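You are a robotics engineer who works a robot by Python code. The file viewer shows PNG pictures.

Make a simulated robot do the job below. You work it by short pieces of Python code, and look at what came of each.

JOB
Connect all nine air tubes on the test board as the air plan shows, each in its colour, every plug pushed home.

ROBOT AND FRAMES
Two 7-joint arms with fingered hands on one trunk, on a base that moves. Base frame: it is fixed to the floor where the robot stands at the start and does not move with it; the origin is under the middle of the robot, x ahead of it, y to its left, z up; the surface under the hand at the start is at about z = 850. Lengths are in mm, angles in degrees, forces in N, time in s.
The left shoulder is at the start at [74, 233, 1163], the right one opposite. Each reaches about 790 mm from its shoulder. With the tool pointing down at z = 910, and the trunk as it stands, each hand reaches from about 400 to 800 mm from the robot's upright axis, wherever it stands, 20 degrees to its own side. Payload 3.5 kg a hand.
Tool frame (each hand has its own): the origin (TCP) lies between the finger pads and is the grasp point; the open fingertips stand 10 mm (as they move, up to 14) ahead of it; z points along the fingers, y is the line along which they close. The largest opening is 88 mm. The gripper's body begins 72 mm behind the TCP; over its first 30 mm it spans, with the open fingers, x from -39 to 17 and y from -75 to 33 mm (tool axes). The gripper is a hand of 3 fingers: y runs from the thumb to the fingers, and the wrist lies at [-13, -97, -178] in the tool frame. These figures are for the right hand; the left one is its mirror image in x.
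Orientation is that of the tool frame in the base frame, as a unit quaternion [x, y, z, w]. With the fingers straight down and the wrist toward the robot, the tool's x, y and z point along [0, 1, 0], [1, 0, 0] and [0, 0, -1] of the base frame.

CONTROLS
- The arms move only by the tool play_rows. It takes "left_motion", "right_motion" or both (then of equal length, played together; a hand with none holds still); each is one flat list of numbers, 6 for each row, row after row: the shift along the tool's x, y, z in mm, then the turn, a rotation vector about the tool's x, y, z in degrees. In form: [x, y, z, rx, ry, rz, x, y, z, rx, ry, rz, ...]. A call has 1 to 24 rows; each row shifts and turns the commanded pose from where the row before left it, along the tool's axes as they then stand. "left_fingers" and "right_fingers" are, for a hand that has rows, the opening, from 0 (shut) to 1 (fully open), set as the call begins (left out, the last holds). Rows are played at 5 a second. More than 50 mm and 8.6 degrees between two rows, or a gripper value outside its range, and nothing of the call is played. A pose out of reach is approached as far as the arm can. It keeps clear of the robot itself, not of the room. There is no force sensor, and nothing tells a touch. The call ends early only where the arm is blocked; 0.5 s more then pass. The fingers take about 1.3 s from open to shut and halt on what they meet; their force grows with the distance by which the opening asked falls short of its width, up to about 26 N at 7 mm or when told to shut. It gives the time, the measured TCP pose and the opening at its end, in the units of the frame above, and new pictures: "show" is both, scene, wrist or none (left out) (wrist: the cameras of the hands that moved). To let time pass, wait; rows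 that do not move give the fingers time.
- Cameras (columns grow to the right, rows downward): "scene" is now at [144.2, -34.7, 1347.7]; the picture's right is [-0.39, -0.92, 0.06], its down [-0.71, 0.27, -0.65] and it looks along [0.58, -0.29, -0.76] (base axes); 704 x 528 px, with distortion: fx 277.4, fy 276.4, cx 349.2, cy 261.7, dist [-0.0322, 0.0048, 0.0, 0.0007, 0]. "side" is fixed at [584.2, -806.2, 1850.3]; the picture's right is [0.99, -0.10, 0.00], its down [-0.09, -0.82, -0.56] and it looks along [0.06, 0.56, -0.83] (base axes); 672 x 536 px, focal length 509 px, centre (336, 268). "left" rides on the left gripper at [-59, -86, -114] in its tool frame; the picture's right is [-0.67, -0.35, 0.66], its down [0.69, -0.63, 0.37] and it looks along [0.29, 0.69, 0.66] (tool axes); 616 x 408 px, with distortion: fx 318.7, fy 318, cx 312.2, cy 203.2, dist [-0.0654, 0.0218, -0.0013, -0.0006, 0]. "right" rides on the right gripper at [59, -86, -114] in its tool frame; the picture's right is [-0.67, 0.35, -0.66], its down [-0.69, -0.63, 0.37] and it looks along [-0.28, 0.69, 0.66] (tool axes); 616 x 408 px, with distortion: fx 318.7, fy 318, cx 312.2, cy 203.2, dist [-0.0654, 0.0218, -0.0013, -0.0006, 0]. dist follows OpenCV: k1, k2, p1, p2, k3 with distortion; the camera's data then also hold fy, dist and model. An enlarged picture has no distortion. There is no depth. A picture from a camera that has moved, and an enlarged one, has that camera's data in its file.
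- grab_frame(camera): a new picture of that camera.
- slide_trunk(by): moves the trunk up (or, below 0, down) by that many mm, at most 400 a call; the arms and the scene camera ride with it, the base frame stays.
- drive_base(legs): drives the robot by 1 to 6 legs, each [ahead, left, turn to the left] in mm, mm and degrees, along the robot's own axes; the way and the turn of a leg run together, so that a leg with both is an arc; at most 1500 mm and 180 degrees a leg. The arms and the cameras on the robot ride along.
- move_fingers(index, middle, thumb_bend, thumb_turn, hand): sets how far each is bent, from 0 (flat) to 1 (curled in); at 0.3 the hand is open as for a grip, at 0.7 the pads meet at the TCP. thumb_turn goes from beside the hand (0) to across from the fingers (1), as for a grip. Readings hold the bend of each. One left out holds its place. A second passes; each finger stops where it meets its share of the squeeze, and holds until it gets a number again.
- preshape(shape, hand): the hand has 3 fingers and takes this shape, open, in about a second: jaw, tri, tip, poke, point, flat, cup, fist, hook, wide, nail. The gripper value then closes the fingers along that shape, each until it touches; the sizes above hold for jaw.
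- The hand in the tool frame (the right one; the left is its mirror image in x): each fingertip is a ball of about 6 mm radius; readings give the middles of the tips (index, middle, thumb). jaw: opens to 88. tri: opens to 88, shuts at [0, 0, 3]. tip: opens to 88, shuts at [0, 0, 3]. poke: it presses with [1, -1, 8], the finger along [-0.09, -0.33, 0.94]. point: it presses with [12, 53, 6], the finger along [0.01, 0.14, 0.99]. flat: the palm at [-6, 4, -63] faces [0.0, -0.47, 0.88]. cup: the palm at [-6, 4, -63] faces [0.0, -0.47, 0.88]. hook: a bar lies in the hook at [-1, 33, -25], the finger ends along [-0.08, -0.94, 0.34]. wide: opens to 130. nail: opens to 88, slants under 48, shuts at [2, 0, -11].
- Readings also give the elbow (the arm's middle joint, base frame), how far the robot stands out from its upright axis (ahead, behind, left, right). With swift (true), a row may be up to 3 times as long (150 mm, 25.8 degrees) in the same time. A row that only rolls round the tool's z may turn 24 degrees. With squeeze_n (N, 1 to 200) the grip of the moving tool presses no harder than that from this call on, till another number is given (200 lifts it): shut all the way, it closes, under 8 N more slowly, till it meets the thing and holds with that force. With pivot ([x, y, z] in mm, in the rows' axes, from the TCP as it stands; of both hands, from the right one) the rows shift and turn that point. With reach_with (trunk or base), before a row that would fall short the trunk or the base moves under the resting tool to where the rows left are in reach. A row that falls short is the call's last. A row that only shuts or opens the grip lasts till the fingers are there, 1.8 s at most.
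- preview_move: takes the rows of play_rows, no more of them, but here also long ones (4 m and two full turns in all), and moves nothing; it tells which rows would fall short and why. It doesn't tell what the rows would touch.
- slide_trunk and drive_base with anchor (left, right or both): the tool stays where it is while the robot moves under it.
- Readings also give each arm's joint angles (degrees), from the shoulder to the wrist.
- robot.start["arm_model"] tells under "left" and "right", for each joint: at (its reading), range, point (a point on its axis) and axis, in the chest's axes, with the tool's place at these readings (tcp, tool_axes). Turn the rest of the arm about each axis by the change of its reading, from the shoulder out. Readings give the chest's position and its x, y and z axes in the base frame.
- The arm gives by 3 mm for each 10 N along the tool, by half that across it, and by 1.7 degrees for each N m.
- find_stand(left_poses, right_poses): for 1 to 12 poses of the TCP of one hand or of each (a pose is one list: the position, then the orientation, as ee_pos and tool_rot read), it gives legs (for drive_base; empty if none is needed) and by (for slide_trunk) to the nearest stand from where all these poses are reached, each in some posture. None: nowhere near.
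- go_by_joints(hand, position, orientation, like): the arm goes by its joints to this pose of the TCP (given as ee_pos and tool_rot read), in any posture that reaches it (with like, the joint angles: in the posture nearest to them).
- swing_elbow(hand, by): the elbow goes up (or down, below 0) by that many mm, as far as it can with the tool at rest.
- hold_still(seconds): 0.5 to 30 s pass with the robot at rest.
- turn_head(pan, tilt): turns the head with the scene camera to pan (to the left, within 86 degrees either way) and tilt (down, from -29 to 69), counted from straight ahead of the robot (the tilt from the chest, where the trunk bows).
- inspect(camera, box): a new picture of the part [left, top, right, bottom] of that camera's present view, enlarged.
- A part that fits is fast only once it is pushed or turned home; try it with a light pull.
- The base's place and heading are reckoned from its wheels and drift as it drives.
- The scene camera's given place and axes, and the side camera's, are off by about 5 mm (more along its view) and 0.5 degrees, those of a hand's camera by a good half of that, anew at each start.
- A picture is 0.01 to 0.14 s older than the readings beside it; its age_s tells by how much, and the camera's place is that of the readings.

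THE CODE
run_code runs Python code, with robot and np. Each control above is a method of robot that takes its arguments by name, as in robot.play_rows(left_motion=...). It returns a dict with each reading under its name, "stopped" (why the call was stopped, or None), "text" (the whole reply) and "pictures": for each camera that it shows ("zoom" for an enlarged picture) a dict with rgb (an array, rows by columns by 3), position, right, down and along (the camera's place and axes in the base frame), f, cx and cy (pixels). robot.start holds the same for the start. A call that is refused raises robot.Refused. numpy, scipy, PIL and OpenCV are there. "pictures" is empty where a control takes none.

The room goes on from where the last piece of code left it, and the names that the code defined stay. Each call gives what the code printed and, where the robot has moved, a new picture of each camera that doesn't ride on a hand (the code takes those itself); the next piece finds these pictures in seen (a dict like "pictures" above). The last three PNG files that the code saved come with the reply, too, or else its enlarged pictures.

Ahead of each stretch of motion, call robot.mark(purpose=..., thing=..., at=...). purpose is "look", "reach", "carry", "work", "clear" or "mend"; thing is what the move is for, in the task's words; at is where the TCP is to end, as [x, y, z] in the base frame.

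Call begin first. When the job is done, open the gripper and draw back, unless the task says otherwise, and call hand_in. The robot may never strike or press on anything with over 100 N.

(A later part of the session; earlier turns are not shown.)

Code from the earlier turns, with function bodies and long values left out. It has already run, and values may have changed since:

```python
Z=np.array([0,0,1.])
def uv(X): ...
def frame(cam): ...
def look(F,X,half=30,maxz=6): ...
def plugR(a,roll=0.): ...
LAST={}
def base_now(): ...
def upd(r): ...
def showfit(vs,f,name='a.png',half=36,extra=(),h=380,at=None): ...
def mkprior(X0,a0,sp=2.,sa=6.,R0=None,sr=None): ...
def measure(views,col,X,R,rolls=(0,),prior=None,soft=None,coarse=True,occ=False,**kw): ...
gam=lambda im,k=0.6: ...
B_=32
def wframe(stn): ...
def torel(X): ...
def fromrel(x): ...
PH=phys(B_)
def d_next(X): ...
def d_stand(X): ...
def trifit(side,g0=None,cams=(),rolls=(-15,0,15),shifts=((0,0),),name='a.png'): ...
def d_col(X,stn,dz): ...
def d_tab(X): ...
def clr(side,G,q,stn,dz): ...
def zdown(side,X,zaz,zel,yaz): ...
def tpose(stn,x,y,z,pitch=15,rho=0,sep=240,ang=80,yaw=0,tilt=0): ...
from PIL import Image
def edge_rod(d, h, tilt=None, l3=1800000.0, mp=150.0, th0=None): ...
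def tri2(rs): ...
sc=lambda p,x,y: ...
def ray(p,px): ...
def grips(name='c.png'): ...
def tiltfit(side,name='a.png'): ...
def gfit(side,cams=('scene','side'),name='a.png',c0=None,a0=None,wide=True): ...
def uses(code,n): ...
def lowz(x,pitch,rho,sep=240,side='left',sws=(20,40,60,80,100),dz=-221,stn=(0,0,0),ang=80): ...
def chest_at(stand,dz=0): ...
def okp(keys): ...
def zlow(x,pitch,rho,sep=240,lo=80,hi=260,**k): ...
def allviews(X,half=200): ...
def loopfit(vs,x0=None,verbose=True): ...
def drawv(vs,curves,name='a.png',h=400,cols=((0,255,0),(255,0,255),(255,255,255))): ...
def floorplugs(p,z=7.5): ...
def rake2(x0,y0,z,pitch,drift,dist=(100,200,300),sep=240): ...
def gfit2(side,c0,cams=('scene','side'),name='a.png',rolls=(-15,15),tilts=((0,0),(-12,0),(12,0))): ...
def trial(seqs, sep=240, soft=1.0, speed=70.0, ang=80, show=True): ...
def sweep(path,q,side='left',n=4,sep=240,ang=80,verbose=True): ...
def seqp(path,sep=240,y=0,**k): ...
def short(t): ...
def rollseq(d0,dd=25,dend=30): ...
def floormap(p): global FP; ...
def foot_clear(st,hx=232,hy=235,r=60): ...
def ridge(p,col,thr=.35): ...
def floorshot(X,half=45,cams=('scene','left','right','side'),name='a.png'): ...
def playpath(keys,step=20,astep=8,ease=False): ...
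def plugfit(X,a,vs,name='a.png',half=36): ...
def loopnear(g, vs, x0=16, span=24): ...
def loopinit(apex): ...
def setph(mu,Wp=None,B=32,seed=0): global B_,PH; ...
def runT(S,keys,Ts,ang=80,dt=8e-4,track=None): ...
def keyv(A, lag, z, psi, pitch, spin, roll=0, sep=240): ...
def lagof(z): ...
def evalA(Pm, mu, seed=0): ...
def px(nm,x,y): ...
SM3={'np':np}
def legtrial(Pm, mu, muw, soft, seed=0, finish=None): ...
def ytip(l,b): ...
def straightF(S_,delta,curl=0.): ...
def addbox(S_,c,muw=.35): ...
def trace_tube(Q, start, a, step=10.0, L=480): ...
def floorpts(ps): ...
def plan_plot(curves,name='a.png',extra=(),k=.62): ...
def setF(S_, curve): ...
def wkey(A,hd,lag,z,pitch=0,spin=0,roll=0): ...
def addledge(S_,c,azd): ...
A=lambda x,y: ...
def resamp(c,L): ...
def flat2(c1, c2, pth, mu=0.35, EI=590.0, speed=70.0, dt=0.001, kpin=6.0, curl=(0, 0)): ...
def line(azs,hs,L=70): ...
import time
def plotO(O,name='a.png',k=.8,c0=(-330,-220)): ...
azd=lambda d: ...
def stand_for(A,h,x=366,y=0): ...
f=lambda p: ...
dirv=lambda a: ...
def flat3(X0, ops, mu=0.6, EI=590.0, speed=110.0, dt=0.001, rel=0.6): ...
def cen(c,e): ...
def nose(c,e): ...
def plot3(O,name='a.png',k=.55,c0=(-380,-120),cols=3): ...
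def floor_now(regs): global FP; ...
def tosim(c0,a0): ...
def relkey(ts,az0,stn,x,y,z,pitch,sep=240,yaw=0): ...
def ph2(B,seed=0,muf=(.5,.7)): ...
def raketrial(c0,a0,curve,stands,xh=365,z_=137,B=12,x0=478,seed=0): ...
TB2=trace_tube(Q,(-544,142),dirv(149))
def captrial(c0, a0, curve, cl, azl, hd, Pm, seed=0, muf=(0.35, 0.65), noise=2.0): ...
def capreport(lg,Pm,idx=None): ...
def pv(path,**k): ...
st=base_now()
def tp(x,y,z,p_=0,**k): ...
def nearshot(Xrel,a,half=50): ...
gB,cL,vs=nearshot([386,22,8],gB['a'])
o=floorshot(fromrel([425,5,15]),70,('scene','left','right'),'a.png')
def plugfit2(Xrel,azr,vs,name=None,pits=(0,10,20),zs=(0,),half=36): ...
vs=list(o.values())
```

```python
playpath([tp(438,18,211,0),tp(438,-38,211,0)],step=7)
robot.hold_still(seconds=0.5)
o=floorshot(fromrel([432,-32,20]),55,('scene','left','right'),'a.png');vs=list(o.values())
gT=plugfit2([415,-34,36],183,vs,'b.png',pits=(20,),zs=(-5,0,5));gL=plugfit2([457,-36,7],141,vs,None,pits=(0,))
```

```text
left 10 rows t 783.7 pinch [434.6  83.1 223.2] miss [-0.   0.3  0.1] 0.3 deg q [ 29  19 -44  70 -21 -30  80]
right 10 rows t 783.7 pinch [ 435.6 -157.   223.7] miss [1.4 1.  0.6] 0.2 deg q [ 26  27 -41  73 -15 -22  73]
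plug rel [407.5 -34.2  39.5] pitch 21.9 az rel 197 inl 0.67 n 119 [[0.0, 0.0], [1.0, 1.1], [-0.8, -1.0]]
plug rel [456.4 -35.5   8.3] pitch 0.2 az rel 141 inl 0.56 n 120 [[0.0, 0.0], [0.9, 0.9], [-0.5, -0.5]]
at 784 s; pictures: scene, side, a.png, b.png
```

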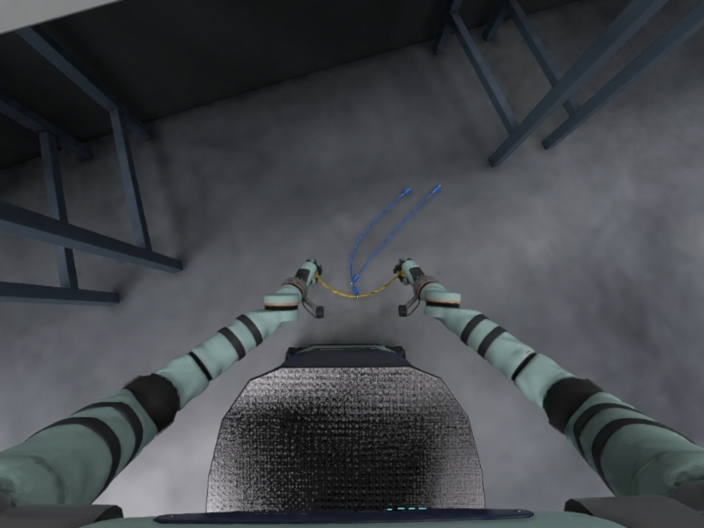

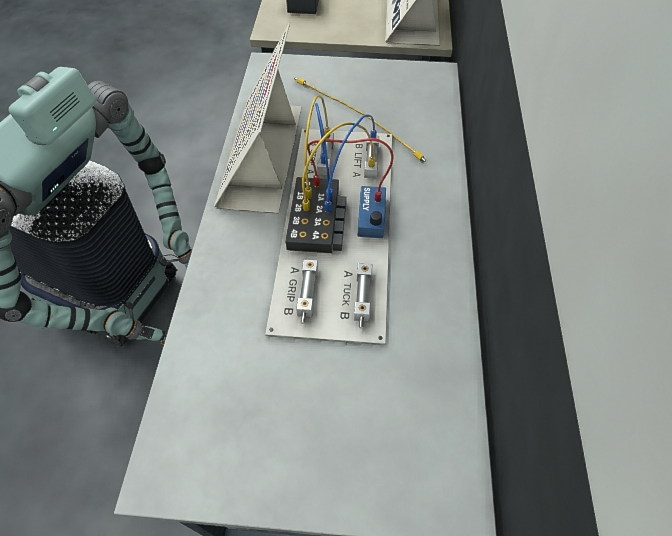

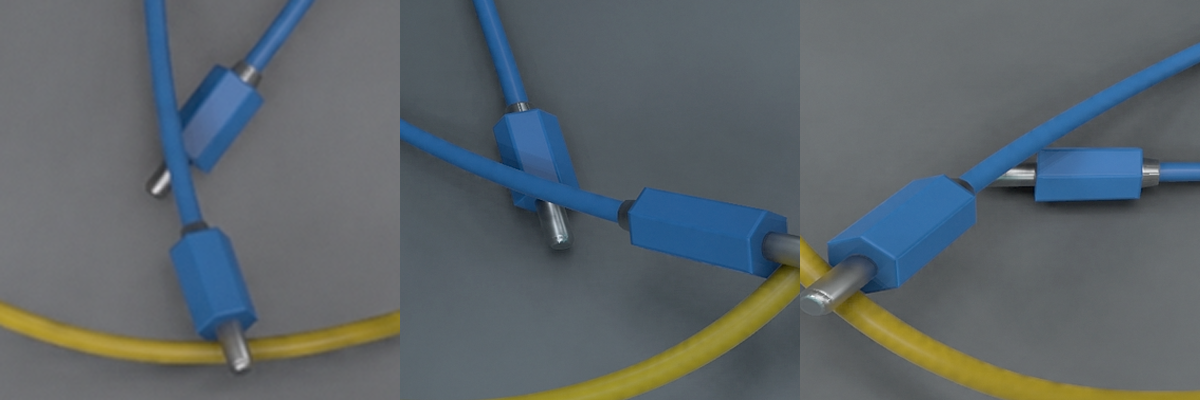

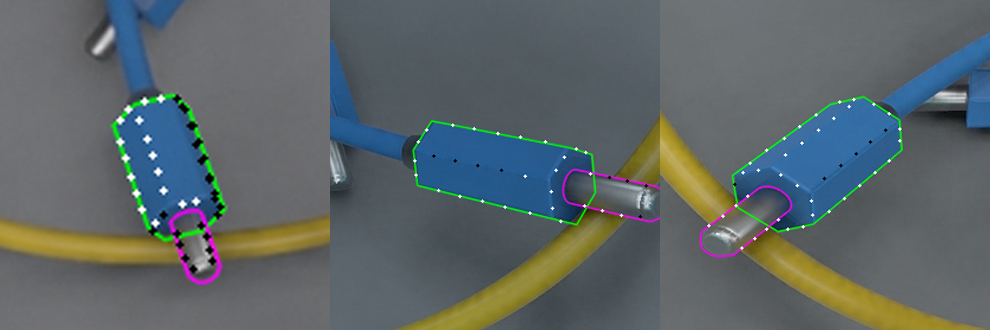

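```python
import copy
c0=uv(fromrel([393,18.5,0]))[:2];a0=dirv(148);shift=c0-np.array([-544,142]);ts,az0=tosim(c0,a0);Rs=np.array([a0,[-a0[1],a0[0]]]);cl=uv(fromrel([456.5,-35.5,0]))[:2]
def simrel(X): 
    w=X[...,:2]@Rs+c0-st[:2];return np.concatenate([np.stack([w@dirv(st[2]),w@dirv(st[2]+90)],-1),X[...,2:]],-1)
B=48;r_=np.random.default_rng(1);ph2(B,7,(.45,1.0));PO=r_.uniform(0,14,B);YO=r_.uniform(-12,-4,B);ZO=r_.uniform(-2,6,B)
def hk(x,y,z,p_=0,yaw=0):
    o=np.ones(B_);c=st[:2]+(x*o)[:,None]*dirv(st[2])+(y*o+YO)[:,None]*dirv(st[2]+90);return keyv(ts(c),0,z+ZO,st[2]+yaw-4-az0-180,p_+PO,0)
keys=[hk(345+PO*2,34,190),hk(345+PO*2,34,169),hk(464,33,157),hk(452,32,178),hk(436,30,205),hk(438,18,211),hk(438,-38,211),hk(438,-38,211)]
S_=SM3['newU'](keys[0],80,**{**PH,'win':(7,17)});setF(S_,ts(TB2+shift));addledge(S_,np.ones((B,1))*ts(cl),(141+st[2]-az0)*np.ones(B));S_.K=6;S_.sT=np.zeros((B,10,6,3))
t0=time.time();lg=runT(S_,keys,(.3,1.4,.6,.7,.4,1.1,.3));print(time.time()-t0)
azs=lambda l_:(azd(l_[2][:,:2])+az0-st[2])%360
e1=np.c_[simrel(lg[3][1])-[412.2,24.4,32.5],(azs(lg[3])-166)*.6];e2=np.c_[simrel(lg[6][1])-[407.5,-34.2,39],(azs(lg[6])-197)*.6];sc=np.sqrt((e1**2).sum(1)+2*(e2**2).sum(1));order=np.argsort(sc)
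for b in order[:14]: print(b,'sc %.0f muf %.2f mut %.2f Wp %.3f EI %d PO %.0f YO %.0f ZO %.0f'%(sc[b],PH['muf'][b],PH['mut'][b],PH['Wp'][b],PH['EI'][b],PO[b],YO[b],ZO[b]),e1[b].round(),e2[b].round(),'pitch %.0f'%np.degrees(np.arcsin(lg[6][2][b,2])))
```

```text
34.98873043060303
1 sc 20 muf 0.76 mut 0.58 Wp 0.067 EI 691 PO 13 YO -5 ZO 3 [12.  6. -3.  1.] [ 9.  3. -3. -5.] pitch 20
23 sc 21 muf 0.87 mut 0.56 Wp 0.041 EI 512 PO 14 YO -8 ZO 2 [11.  2. -4.  2.] [11. -1. -5. -4.] pitch 20
24 sc 22 muf 0.93 mut 0.32 Wp 0.041 EI 602 PO 13 YO -5 ZO 3 [10.  6. -3. -1.] [ 7.  8. -2. -7.] pitch 21
10 sc 23 muf 0.97 mut 0.30 Wp 0.049 EI 648 PO 11 YO -5 ZO 2 [12.  6. -4.  1.] [11.  4. -3. -5.] pitch 20
6 sc 24 muf 0.97 mut 0.50 Wp 0.040 EI 512 PO 12 YO -10 ZO 5 [14.  0. -2.  3.] [13. -3. -2. -3.] pitch 21
25 sc 24 muf 0.98 mut 0.58 Wp 0.055 EI 615 PO 10 YO -9 ZO 5 [14.  4. -2.  4.] [13.  0. -2. -2.] pitch 21
35 sc 24 muf 0.83 mut 0.53 Wp 0.046 EI 508 PO 13 YO -10 ZO 3 [12.  0. -4.  3.] [13. -3. -5. -3.] pitch 20
33 sc 25 muf 0.83 mut 0.36 Wp 0.046 EI 627 PO 11 YO -10 ZO 1 [13.  0. -5.  1.] [12. -2. -5. -5.] pitch 19
20 sc 25 muf 0.90 mut 0.50 Wp 0.046 EI 636 PO 11 YO -6 ZO 1 [13.  6. -5.  1.] [12.  3. -5. -5.] pitch 19
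41 sc 27 muf 0.70 mut 0.40 Wp 0.066 EI 576 PO 12 YO -9 ZO 5 [16.  2. -3.  2.] [14. -1. -3. -3.] pitch 22
3 sc 27 muf 0.61 mut 0.35 Wp 0.047 EI 576 PO 13 YO -6 ZO 4 [17.  2. -3. -4.] [11.  1. -3. -9.] pitch 21
13 sc 28 muf 0.73 mut 0.38 Wp 0.053 EI 604 PO 11 YO -12 ZO -0 [14. -0. -6.  2.] [14. -3. -7. -4.] pitch 19
8 sc 30 muf 0.89 mut 0.57 Wp 0.064 EI 671 PO 8 YO -5 ZO 4 [17.  1. -3.  3.] [16. -2. -4. -2.] pitch 20
29 sc 31 muf 0.49 mut 0.37 Wp 0.055 EI 657 PO 14 YO -5 ZO 1 [17.  4. -6. -6.] [ 12.   2.  -5. -11.] pitch 19
at 784 s; pictures: none, as the robot has not moved
```

```python
B=48;r_=np.random.default_rng(2);ph2(B,8,(.75,1.25));PO=r_.uniform(15,26,B);YO=r_.uniform(-11,-6,B);ZO=r_.uniform(2,9,B)
keys=[hk(345+PO*2.6,34,190),hk(345+PO*2.6,34,167),hk(464,33,157),hk(452,32,178),hk(436,30,205),hk(438,18,211),hk(438,-38,211),hk(438,-38,211)]
S_=SM3['newU'](keys[0],80,**{**PH,'win':(7,17)});setF(S_,ts(TB2+shift));addledge(S_,np.ones((B,1))*ts(cl),(141+st[2]-az0)*np.ones(B));S_.K=6;S_.sT=np.zeros((B,10,6,3))
k2=hk(484,33,155);lg=runT(S_,keys[:2]+[k2]+keys[3:],(.3,1.4,.6,.7,.4,1.1,.3))
e1=np.c_[simrel(lg[3][1])-[412.2,24.4,32.5],(azs(lg[3])-166)*.6];e2=np.c_[simrel(lg[6][1])-[407.5,-34.2,39],(azs(lg[6])-197)*.6];sc=np.sqrt((e1**2).sum(1)+2*(e2**2).sum(1));order=np.argsort(sc)
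for b in order[:10]: print(b,'sc %.0f muf %.2f mut %.2f Wp %.3f EI %d PO %.0f YO %.0f ZO %.0f'%(sc[b],PH['muf'][b],PH['mut'][b],PH['Wp'][b],PH['EI'][b],PO[b],YO[b],ZO[b]),e1[b].round(),e2[b].round(),'pitch %.0f'%np.degrees(np.arcsin(lg[6][2][b,2])))
def pick(S,idx):
    S2=copy.copy(S)
    for k,v in S.__dict__.items():
        if isinstance(v,np.ndarray): setattr(S2,k,v[idx].copy() if v.ndim and v.shape[0]==S.B else v.copy())
    S2.B=len(idx);return S2
SA=(S_,PO.copy(),YO.copy(),ZO.copy(),order.copy(),e2.copy())
```

```text
41 sc 8 muf 1.14 mut 0.44 Wp 0.062 EI 595 PO 22 YO -11 ZO 3 [ 3.  2. -2.  3.] [-2. -1. -0. -4.] pitch 23
37 sc 9 muf 1.00 mut 0.40 Wp 0.062 EI 627 PO 22 YO -10 ZO 2 [ 3.  2. -2.  2.] [-3. -2. -1. -4.] pitch 22
45 sc 9 muf 1.09 mut 0.48 Wp 0.055 EI 609 PO 19 YO -11 ZO 2 [ 5.  0. -3.  3.] [-0. -3. -2. -4.] pitch 21
43 sc 10 muf 1.12 mut 0.44 Wp 0.044 EI 504 PO 20 YO -9 ZO 4 [ 6.  2. -2.  2.] [ 1. -1. -1. -4.] pitch 23
10 sc 10 muf 0.97 mut 0.39 Wp 0.047 EI 555 PO 21 YO -9 ZO 2 [ 4.  2. -2.  1.] [-2. -1. -1. -5.] pitch 22
44 sc 10 muf 0.98 mut 0.34 Wp 0.051 EI 565 PO 23 YO -9 ZO 3 [ 3.  1. -2.  1.] [-3. -1. -0. -5.] pitch 22
40 sc 10 muf 0.94 mut 0.50 Wp 0.069 EI 569 PO 25 YO -10 ZO 7 [5. 0. 1. 2.] [-2. -2.  2. -4.] pitch 24
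15 sc 11 muf 0.78 mut 0.42 Wp 0.053 EI 563 PO 22 YO -10 ZO 3 [ 6.  1. -2.  0.] [-1. -2. -1. -6.] pitch 22
4 sc 11 muf 0.94 mut 0.32 Wp 0.066 EI 632 PO 22 YO -7 ZO 5 [ 5.  4. -1.  1.] [-2.  1.  1. -6.] pitch 23
27 sc 12 muf 0.77 mut 0.48 Wp 0.052 EI 525 PO 23 YO -8 ZO 5 [ 7.  2. -1. -0.] [ 0.  0.  0. -6.] pitch 23
at 784 s; pictures: none, as the robot has not moved
```

```python
def branch(SA,opts,Ts,nb=8):
    global B_,PO,YO,ZO
    S0,P0,Y0,Z0,order,_=SA;idx=np.tile(order[:nb],len(opts));B_=len(idx);PO,YO,ZO=P0[idx],Y0[idx],Z0[idx];S2=pick(S0,idx);O=np.repeat(np.array(opts,float),nb,0)
    keys=[hk(O[:,k,0],O[:,k,1],O[:,k,2],O[:,k,3],O[:,k,4]) for k in range(O.shape[1])];return S2,runT(S2,keys,Ts)
def opt(x,y,yaw,fin=75,low=22,zl=158,dy=0):
    e=dirv(yaw);n=dirv(yaw+90);P=lambda a,b=0:np.array([x,y])+e*a+n*b
    return [(438,-38,211,0,0),(x,y,211,0,yaw),(*P(low*.4),185,0,yaw),(*P(low),zl+4,0,yaw),(*P(fin,dy),zl-4,0,yaw),(*P(fin-12,dy),205,0,yaw),(*P(fin+15,dy),290,0,yaw)]
opts=[opt(440,-66,0),opt(444,-56,12),opt(452,-62,12),opt(448,-68,12),opt(450,-52,22),opt(456,-62,22)]
S2,lg=branch(SA,opts,(.7,.6,.5,.9,.6,.7))
def cross_at(l_,b):
    F=simrel(l_[4][b,:8]);a=dirv(141);c=np.array([456.5,-35.5]);s=(F[:,:2]-c)@[-a[1],a[0]];i=np.nonzero(s[:-1]*s[1:]<=0)[0]
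    if not len(i): return None
    i=i[0];t=s[i]/(s[i]-s[i+1]);P=F[i]+(F[i+1]-F[i])*t;return int(round((P[:2]-c)@a)),int(round(np.linalg.norm(P-simrel(l_[1][b]))))
for j,o_ in enumerate(opts):
    I=list(range(8*j,8*j+8));print(np.round(o_[1]).tolist(),'swung',np.median(simrel(lg[0][1][I]),0).round(),np.median(azs(lg[0])[I]).round(),'cross',[cross_at(lg[0],b) for b in I[:3]],'| low',np.median(simrel(lg[2][1][I]),0).round(),[cross_at(lg[2],b) for b in I[:3]],'\n     drag',[lg[3][0][b] for b in I],'end',[lg[5][0][b] for b in I])
```

```text
[440, -66, 211, 0, 0] swung [410. -59.  39.] 202.0 cross [(-5, 59), (-6, 60), (-10, 59)] | low [409. -63.  11.] [(-6, 58), (-7, 60), (-19, 61)] 
     drag [[9], [-6], [19], [19], [19], [19], [20], [19]] end [[-13], [-16], [], [], [], [], [], []]
[444, -56, 211, 0, 12] swung [411. -59.  39.] 202.0 cross [(-6, 58), (-7, 59), (-9, 56)] | low [413. -61.  12.] [(-6, 54), (-10, 56), (-13, 55)] 
     drag [[18], [17], [17], [17], [17], [17], [17], [17]] end [[], [], [], [], [], [], [], []]
[452, -62, 211, 0, 12] swung [415. -66.  39.] 204.0 cross [(-12, 60), (-14, 61), (-15, 59)] | low [421. -66.  11.] [(-18, 54), (-18, 54), (-18, 52)] 
     drag [[18], [18], [18], [18], [18], [18], [19], [18]] end [[], [], [], [], [], [], [], []]
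[448, -68, 211, 0, 12] swung [414. -71.  38.] 205.0 cross [(-16, 65), (-18, 67), (-20, 65)] | low [413. -71.  11.] [(-18, 63), (-19, 64), (-21, 64)] 
     drag [[18], [18], [18], [18], [18], [18], [19], [18]] end [[], [], [], [], [], [], [], []]
[450, -52, 211, 0, 22] swung [415. -64.  39.] 204.0 cross [(-9, 58), (-11, 58), (-11, 56)] | low [420. -63.  11.] [(-13, 54), (-18, 54), (-18, 53)] 
     drag [[16], [16], [16], [16], [16], [16], [17], [16]] end [[], [], [], [], [], [], [], []]
[456, -62, 211, 0, 22] swung [419. -74.  39.] 208.0 cross [(-17, 63), (-19, 63), (-20, 61)] | low [424. -70.  11.] [(-18, 53), (-20, 53), (-21, 52)] 
     drag [[17], [17], [17], [17], [17], [17], [18], [16]] end [[], [], [], [], [], [], [], []]
at 784 s; pictures: none, as the robot has not moved
```

```python
def opt(x,y,yaw,p_=0,fin=70,low=20,zl=160,dy=0,zs=211):
    e=dirv(yaw);n=dirv(yaw+90);P=lambda a,b=0:np.array([x,y])+e*a+n*b
    return [(438,-38,211,0,0),(x,y,zs,p_,yaw),(*P(low*.4),187,p_,yaw),(*P(low),zl+4,p_,yaw),(*P(fin,dy),zl-2,p_,yaw),(*P(fin-12,dy),205,p_,yaw),(*P(fin+15,dy),290,p_,yaw)]
def rep(opts,lg,nb=8):
  for j,o_ in enumerate(opts):
    I=list(range(nb*j,nb*j+nb));print(np.round(o_[1]).tolist(),'swung',np.median(simrel(lg[0][1][I]),0).round(),np.median(azs(lg[0])[I]).round(),'cross',[cross_at(lg[0],b) for b in I[:2]],'| low',np.median(simrel(lg[2][1][I]),0).round(),[cross_at(lg[2],b) for b in I[:3]],'\n     drag',[lg[3][0][b] for b in I],'end',[lg[5][0][b] for b in I])
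opts=[opt(462,-56,0),opt(470,-62,0),opt(462,-46,12),opt(472,-50,12),opt(452,-56,0,-8),opt(458,-48,12,-8),opt(462,-62,5,-8),opt(470,-40,22)]
S2,lg=branch(SA,opts,(.8,.6,.5,.9,.6,.7));rep(opts,lg)
```

```text
[462, -56, 211, 0, 0] swung [419. -51.  41.] 200.0 cross [(-1, 45), (-3, 46)] | low [426. -46.  18.] [(-1, 34), (-2, 34), (-5, 34)] 
     drag [[-21], [-21], [-15], [-18], [-22], [-27], [21], [-17]] end [[-18], [-33], [-22], [-23], [-30], [-47], [], [-26]]
[470, -62, 211, 0, 0] swung [425. -56.  42.] 203.0 cross [(-6, 45), (-7, 45)] | low [437. -57.  14.] [(-9, 32), (-12, 33), (-18, 33)] 
     drag [[-5], [-5], [11], [-5], [1], [11], [21], [20]] end [[7], [-16], [], [-13], [-14], [], [], []]
[462, -46, 211, 0, 12] swung [419. -52.  41.] 200.0 cross [(-2, 47), (-4, 47)] | low [425. -46.  18.] [(-1, 34), (-2, 35), (-4, 33)] 
     drag [[-20], [-23], [-13], [-17], [-22], [-28], [19], [-16]] end [[-30], [-43], [-25], [-27], [-32], [-49], [], [-25]]
[472, -50, 211, 0, 12] swung [425. -56.  42.] 203.0 cross [(-6, 44), (-7, 45)] | low [435. -51.  18.] [(-6, 30), (-9, 31), (-13, 31)] 
     drag [[-10], [-9], [-6], [-7], [-7], [-10], [19], [18]] end [[-24], [-25], [-21], [-18], [-22], [-30], [], []]
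[452, -56, 211, -8, 0] swung [420. -52.  38.] 200.0 cross [(-2, 45), (-4, 46)] | low [424. -45.  17.] [(-1, 35), (-2, 35), (-5, 34)] 
     drag [[-18], [-24], [-10], [-16], [-22], [-30], [20], [-12]] end [[-23], [-39], [-24], [-24], [-34], [-55], [], [-28]]
[458, -48, 211, -8, 12] swung [423. -53.  39.] 201.0 cross [(-3, 43), (-5, 43)] | low [429. -46.  18.] [(-2, 31), (-3, 31), (-6, 30)] 
     drag [[-11], [-11], [-9], [-12], [-15], [-22], [-13], [-9]] end [[-26], [-31], [-26], [-27], [-33], [-43], [-20], [-19]]
[462, -62, 211, -8, 5] swung [426. -60.  39.] 205.0 cross [(-10, 46), (-12, 47)] | low [440. -61.  12.] [(-18, 34), (-18, 34), (-19, 33)] 
     drag [[20], [10], [5], [-1], [-1], [1], [20], [18]] end [[], [], [25], [-14], [-25], [-28], [], []]
[470, -40, 211, 0, 22] swung [426. -55.  42.] 205.0 cross [(-4, 43), (-6, 43)] | low [433. -48.  19.] [(-5, 31), (-6, 31), (-9, 30)] 
     drag [[-14], [-16], [-10], [-14], [-17], [-22], [-11], [-10]] end [[-30], [-38], [-21], [-33], [-34], [-42], [-16], [-16]]
at 784 s; pictures: none, as the robot has not moved
```

```python
def tk(o_): return [tp(x,y,z,p_,yaw=yw) for x,y,z,p_,yw in o_]
for o_ in (opt(460,-50,12,-4),opt(460,-53,6,-4),opt(462,-56,0,0)):
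    ok,t=okp(tk(o_[1:]));print(np.round(o_[4]),ok,t[:420] if not ok else '')
```

```text
[528. -35. 158.  -4.  12.] False right hand would fall short: row 4 (row 4: the arm is stretched; short by 34.0 mm and 0.0 degrees; another posture of the arm reaches the last pose; with reach_with the robot looks for a place from which the rows are in reach)
left fingertips at the last pose, as now bent (base frame): [[248.0, 234.0, 292.0], [257.0, 247.0, 290.0], [233.0, 249.0, 288.0]]
right fingertips at the last pose, as now bent (base frame): [[
[530. -46. 158.  -4.   6.] False left hand would fall short: row 4 (row 4: the arm is stretched; short by 8.0 mm and 0.0 degrees; another posture of the arm reaches the last pose; with reach_with the robot looks for a place from which the rows are in reach)
right hand would fall short: row 4 (row 4: the arm is stretched; short by 20.0 mm and 0.0 degrees; another posture of the arm reaches the last pose; with reach_with the robot looks for a place fr
[532. -56. 158.   0.   0.] False left hand would fall short: row 4 (row 4: the arm is stretched; short by 22.0 mm and 0.0 degrees; another posture of the arm reaches the last pose; with reach_with the robot looks for a place from which the rows are in reach)
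right hand would fall short: row 4 (row 4: the arm is stretched; short by 4.0 mm and 0.0 degrees; another posture of the arm reaches the last pose; with reach_with the robot looks for a place fr
at 784 s; pictures: scene, side
```

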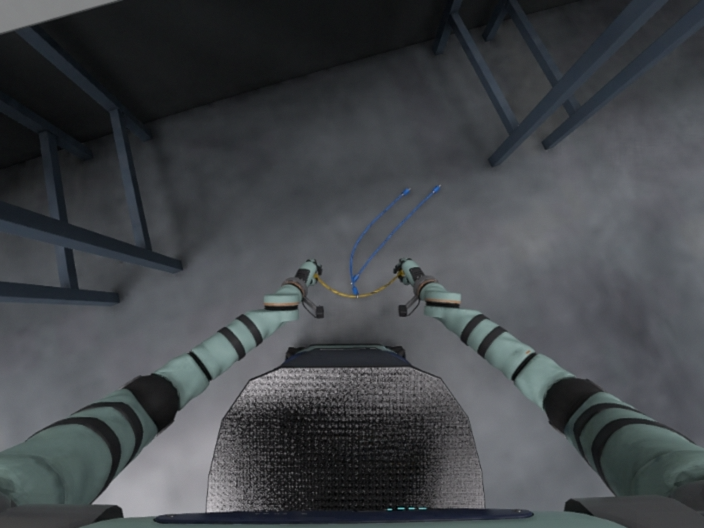

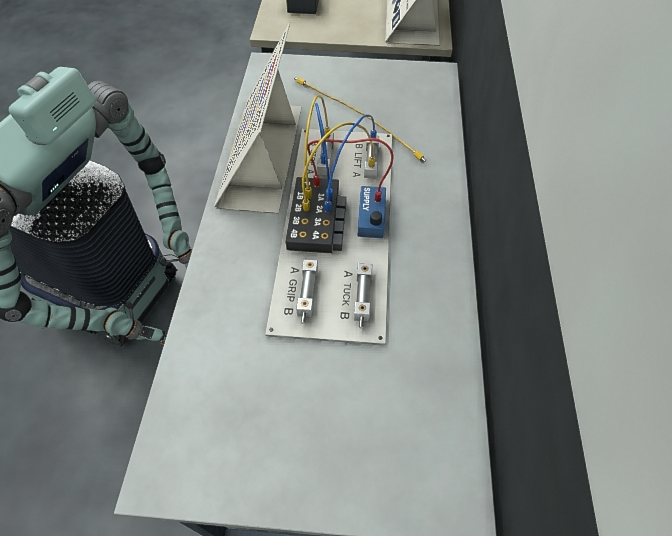

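```python
playpath([tp(459,-51,211,-4,yaw=10)],step=5,astep=2)
robot.hold_still(seconds=0.5)
def both_plugs(xt,azt,pits=(20,),zs=(-5,0,5)):
    global gT,gL,vs
    o=floorshot(fromrel([440,-40,20]),50,('scene','left','right'),'a.png');vs=list(o.values());gT=plugfit2(xt,azt,vs,'b.png',pits=pits,zs=zs);gL=plugfit2([457,-36,7],141,vs,None,pits=(0,))
    d=-dirv(gT['azr']-3);a=dirv(gL['azr']);s=np.linalg.solve(np.c_[d,-a],(gL['rel']-gT['rel'])[:2]);print('neck crosses the ledge %.0f behind the hex, %.1f toward its spigot'%tuple(s))
both_plugs([420,-52,39],205)
```

```text
left 9 rows t 786.5 pinch [434.4  66.2 222.3] miss [-0.  -1.1 -0.5] 0.3 deg q [ 24   8 -34  66 -43 -32  93]
right 9 rows t 786.5 pinch [ 475.1 -171.1  222.7] miss [-1.  -0.2 -0.1] 0.6 deg q [ 35  32 -47  65 -16  -8  68]
plug rel [414.  -54.3  45.6] pitch 25.1 az rel 211 inl 0.68 n 94 [[0.0, 0.0], [0.9, 0.8], [-1.9, -0.3]]
plug rel [456.6 -35.4   7.2] pitch -0.8 az rel 141 inl 0.54 n 117 [[0.0, 0.0], [1.1, 0.4], [-1.5, -0.5]]
neck crosses the ledge 45 behind the hex, 3.3 toward its spigot
at 787 s; pictures: scene, side, a.png, b.png
```

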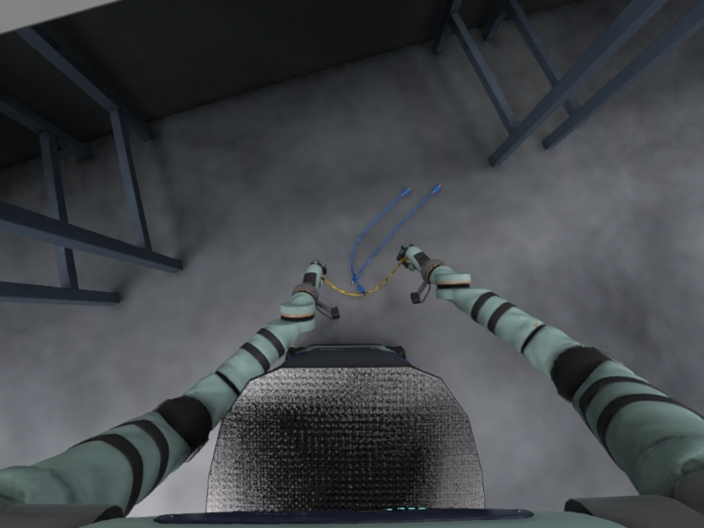

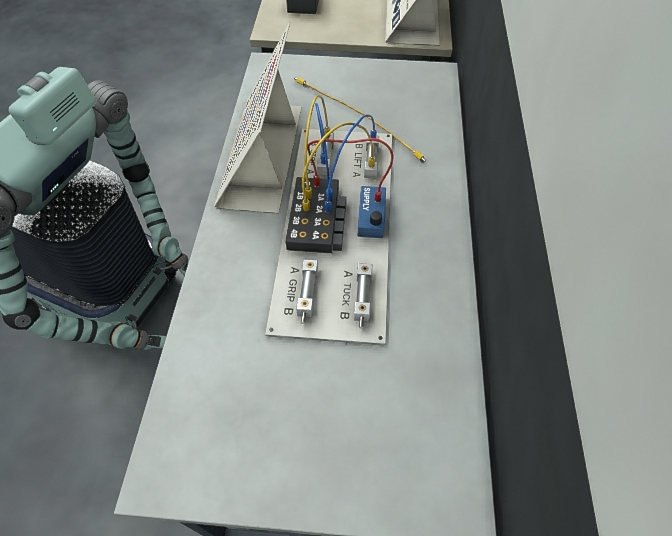

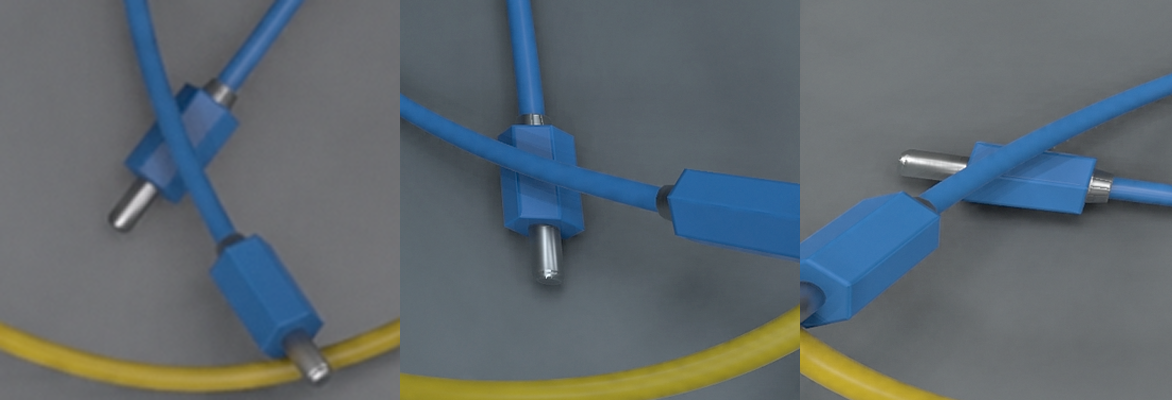

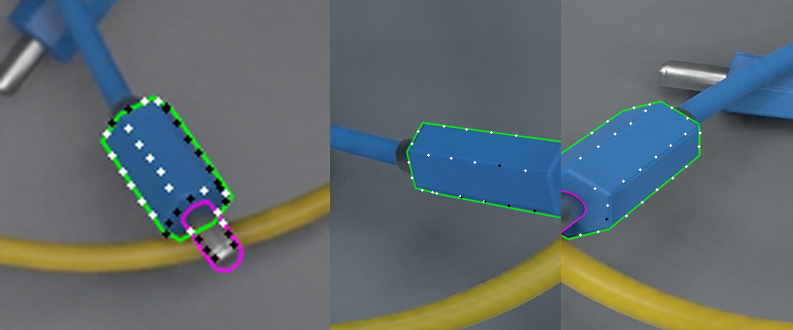

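```python
playpath([tp(467,-52,183,-4,yaw=10)],step=5)
robot.hold_still(seconds=0.5)
both_plugs([420,-53,22],210,pits=(5,14),zs=(-4,0,4))
```

```text
left 6 rows t 788.6 pinch [442.   66.4 195.5] miss [0.  0.2 0.7] 0.3 deg q [ 29   5 -33  54 -57 -27 106]
right 6 rows t 788.6 pinch [ 484.5 -172.3  192.8] miss [ 0.1 -1.  -1.9] 0.2 deg q [ 37  24 -40  50 -22   1  62]
plug rel [421.4 -50.6  25.9] pitch 6.8 az rel 209 inl 0.62 n 76 [[0.0, 0.0], [0.8, 0.7], [0.2, 1.1]]
plug rel [456.5 -35.4   7.5] pitch -0.4 az rel 141 inl 0.58 n 121 [[0.0, 0.0], [1.1, 0.3], [-0.1, 0.7]]
neck crosses the ledge 37 behind the hex, 1.7 toward its spigot
at 791 s; pictures: scene, side, a.png, b.png
```

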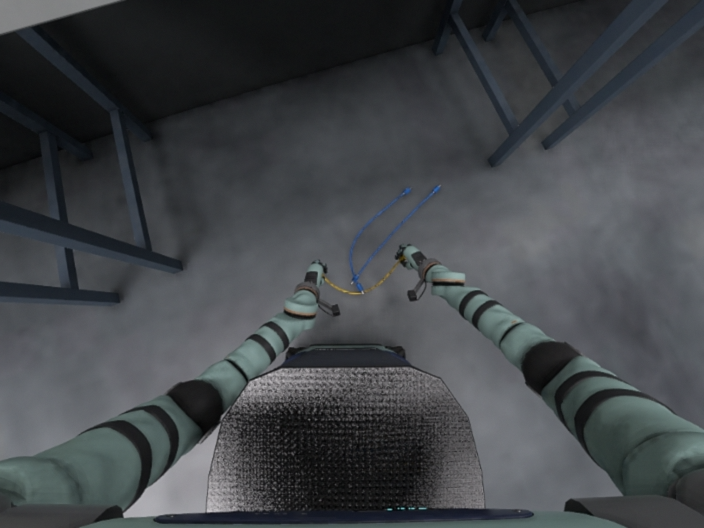

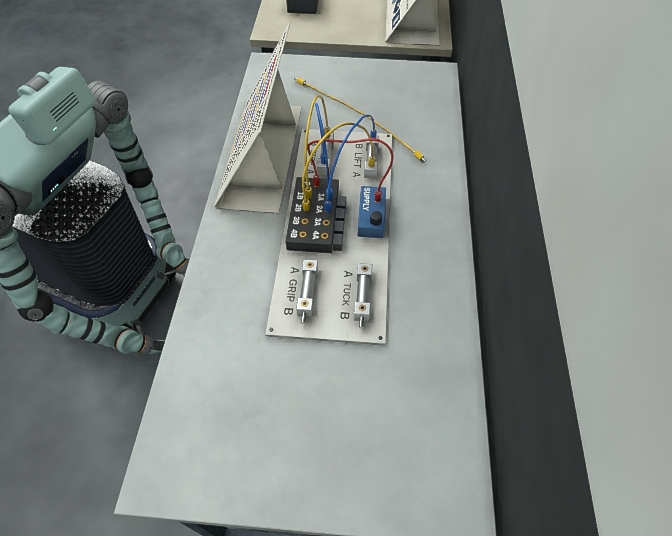

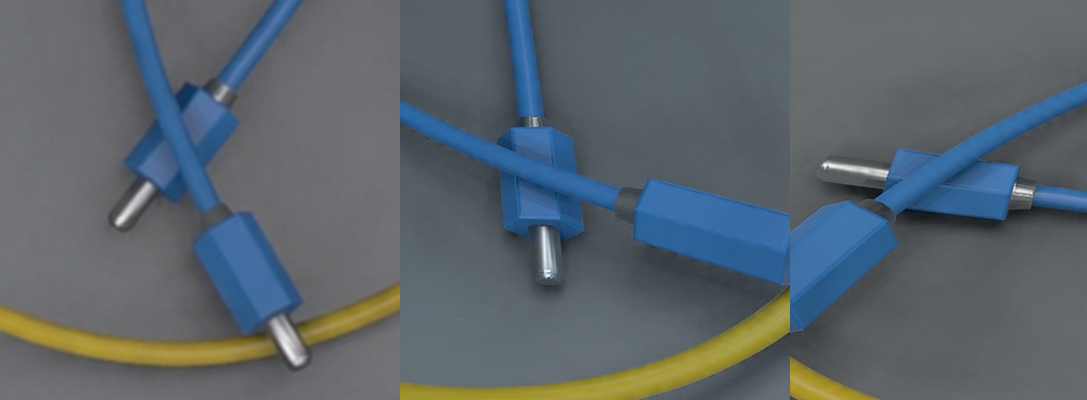

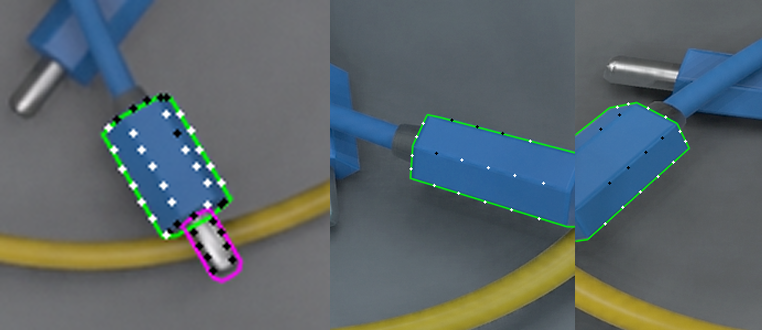

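```python
ks=[tp(469,-52,171,-4,yaw=10),tp(480,-50,162,-4,yaw=10)];print(okp(ks)[0]);playpath(ks,step=5)
robot.hold_still(seconds=0.5)
both_plugs([424,-49,19],208,pits=(-6,3),zs=(-4,0,4))
```

```text
True
left 6 rows t 795.8 pinch [455.3  69.  174. ] miss [0.5 0.6 0.2] 0.4 deg q [ 36   3 -35  39 -73 -24 126]
right 6 rows t 795.8 pinch [ 499.2 -168.   174.2] miss [2.7 0.3 0.5] 0.2 deg q [ 42  16 -33  33 -26  11  54]
plug rel [421.2 -48.5  16.1] pitch -6.6 az rel 205 inl 0.75 n 59 [[0.0, 0.0], [0.5, 0.9], [2.4, -1.0]]
plug rel [456.5 -35.5   8. ] pitch -0.5 az rel 141 inl 0.58 n 110 [[0.0, 0.0], [0.3, 0.6], [2.5, -0.9]]
neck crosses the ledge 37 behind the hex, 1.7 toward its spigot
at 799 s; pictures: scene, side, a.png, b.png
```

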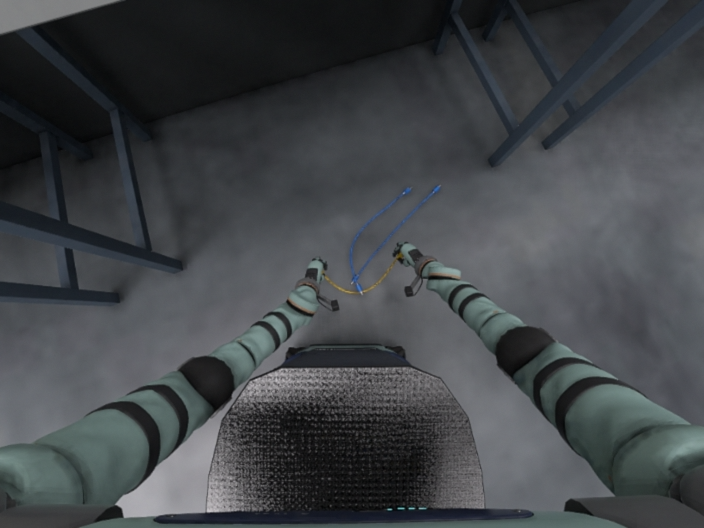

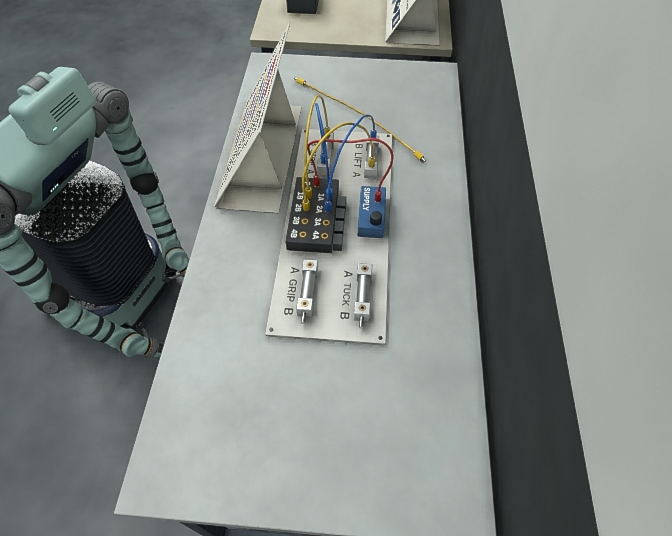

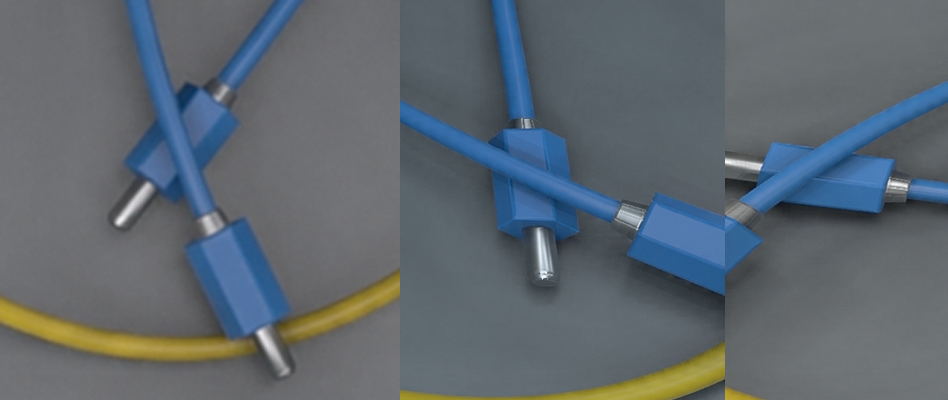

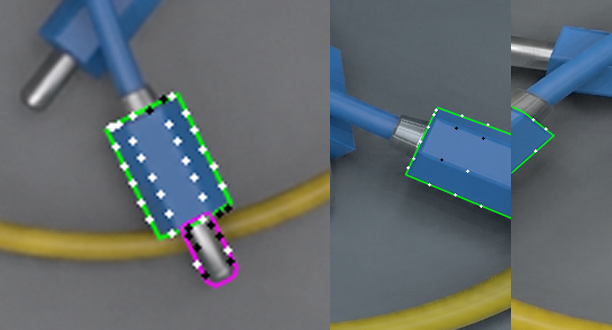

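```python
for k in (tp(480,-50,155,-4,yaw=10),tp(492,-47,155,-4,yaw=10),tp(505,-44,155,0,yaw=8)):
    ok,t=okp([k]);print(ok,t[:200] if not ok else '')
vs=allviews(fromrel([440,-40,20]),160);LC,LX=loopfit(vs,loopinit(fromrel([405,-55,4])));drawv(vs[:3],[LC],'a.png');grips('c.png')
```

```text
True 
True 
True 
loop (robot frame): [[458, 72, 162], [449, 64, 82], [420, 16, 26], [408, -22, 20], [404, -62, 28], [408, -99, 43], [414, -134, 64], [443, -182, 120], [510, -170, 159]] seen [20, 7, 40]
left 6.5 [0.68, 0.65, 0.7, 1.0] [[-6.9, 9.1, 3.4], [8.6, 11.8, 2.7], [1.2, -11.2, 4.6]]
right 5.8 [0.62, 0.6, 0.65, 1.0] [[9.3, 11.0, 4.8], [-6.5, 15.8, 5.3], [-0.5, -7.3, 0.8]]
at 800 s; pictures: scene, side, a.png, c.png
```

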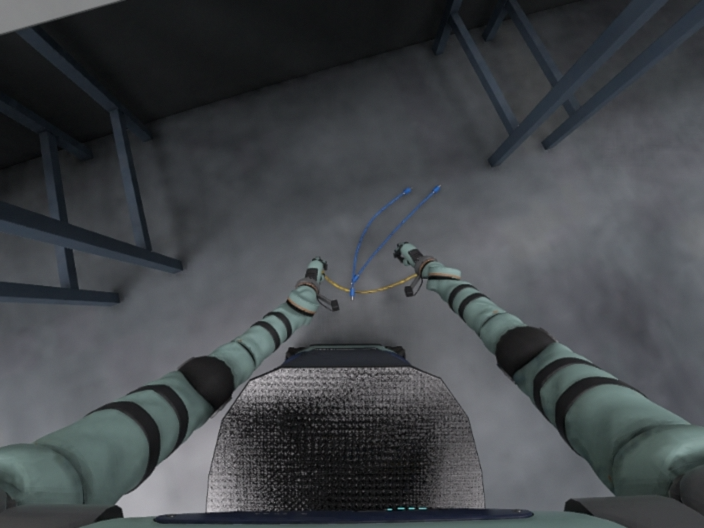

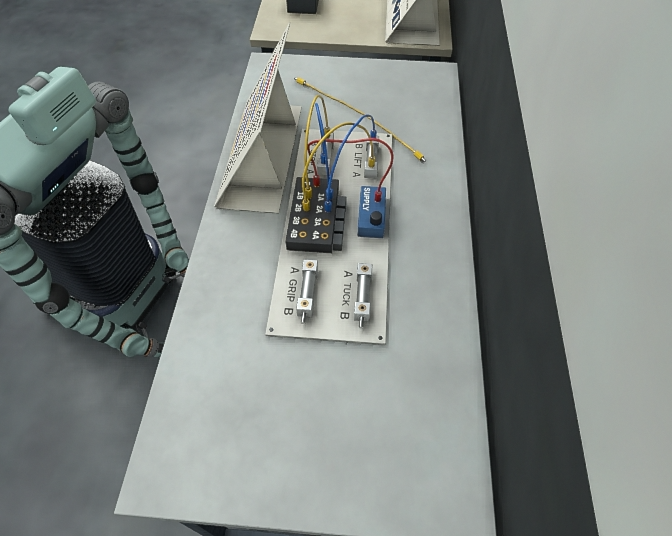

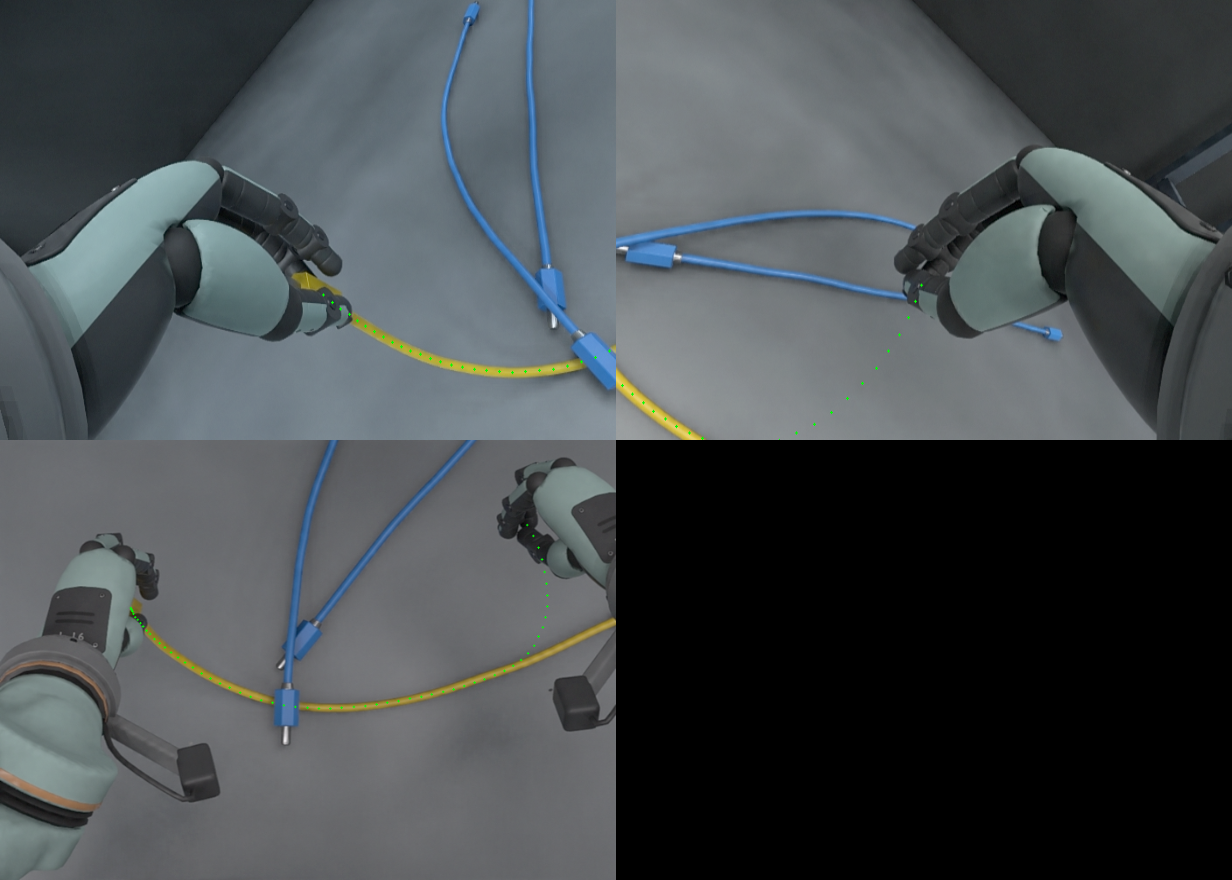

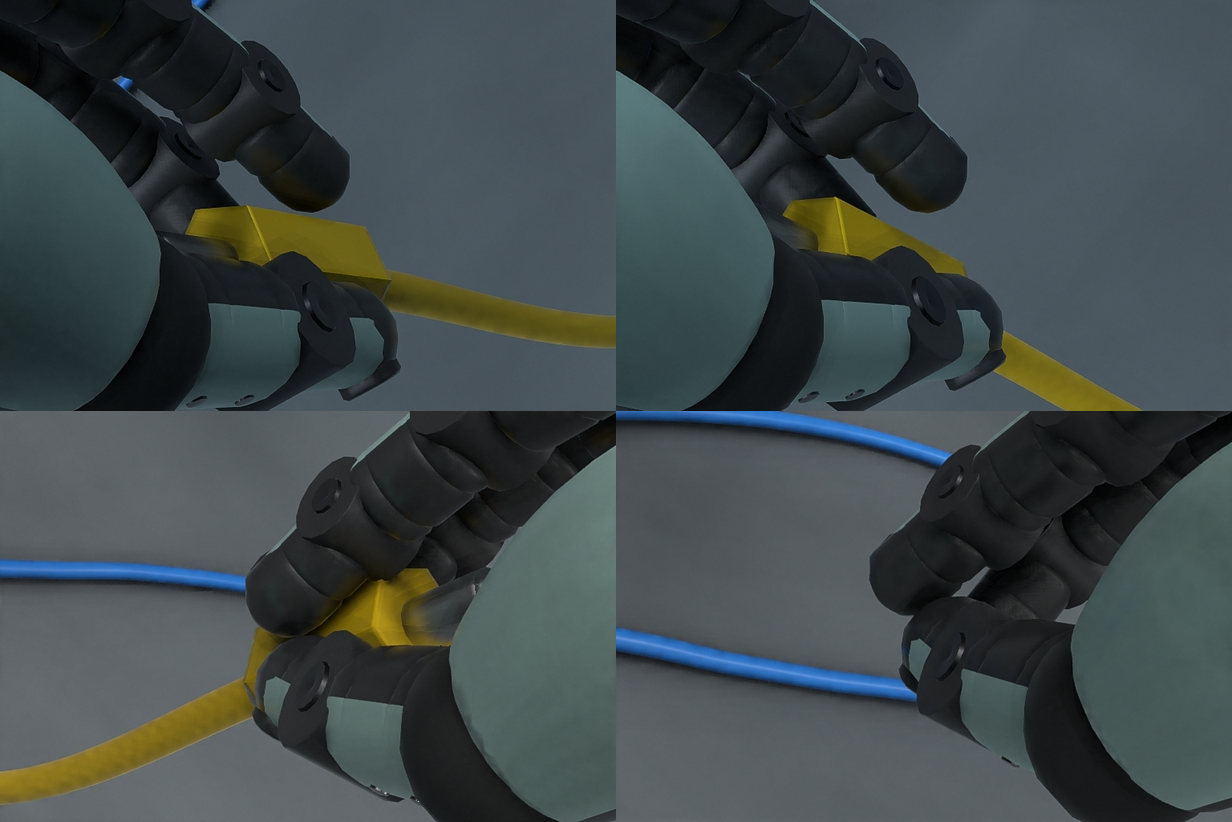

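```python
upd(robot.hold_still(seconds=0.5));print(LAST['time_s']);grips('c.png')
o=floorshot(fromrel([432,-25,12]),50,('scene','left','right'),'a.png');vs=list(o.values());gT=plugfit2([412,-22,20],180,vs,None,pits=(-5,5),zs=(-6,0,5));gL=plugfit2([457,-36,7],141,vs,None,pits=(0,))
p=look(frame('scene'),fromrel([480,-120,5]),270);Image.fromarray(gam(p['rgb'],.7)).save('b.png')
```

```text
800.5
left 6.5 [0.68, 0.65, 0.7, 1.0] [[-6.9, 9.1, 3.4], [8.6, 11.8, 2.7], [1.2, -11.2, 4.6]]
right 0.1 [0.68, 0.68, 0.76, 1.0] [[4.4, 6.9, 3.6], [-7.4, 9.0, 2.7], [-0.8, -0.9, -1.2]]
plug rel [405.8 -23.6  20.4] pitch -2.1 az rel 178 inl 0.65 n 63 [[0.0, 0.0], [0.0, 1.1]]
plug rel [456.6 -35.6   6.4] pitch -0.9 az rel 141 inl 0.55 n 84 [[0.0, 0.0], [-0.1, 0.0]]
at 801 s; pictures: scene, side, c.png, a.png, b.png
```

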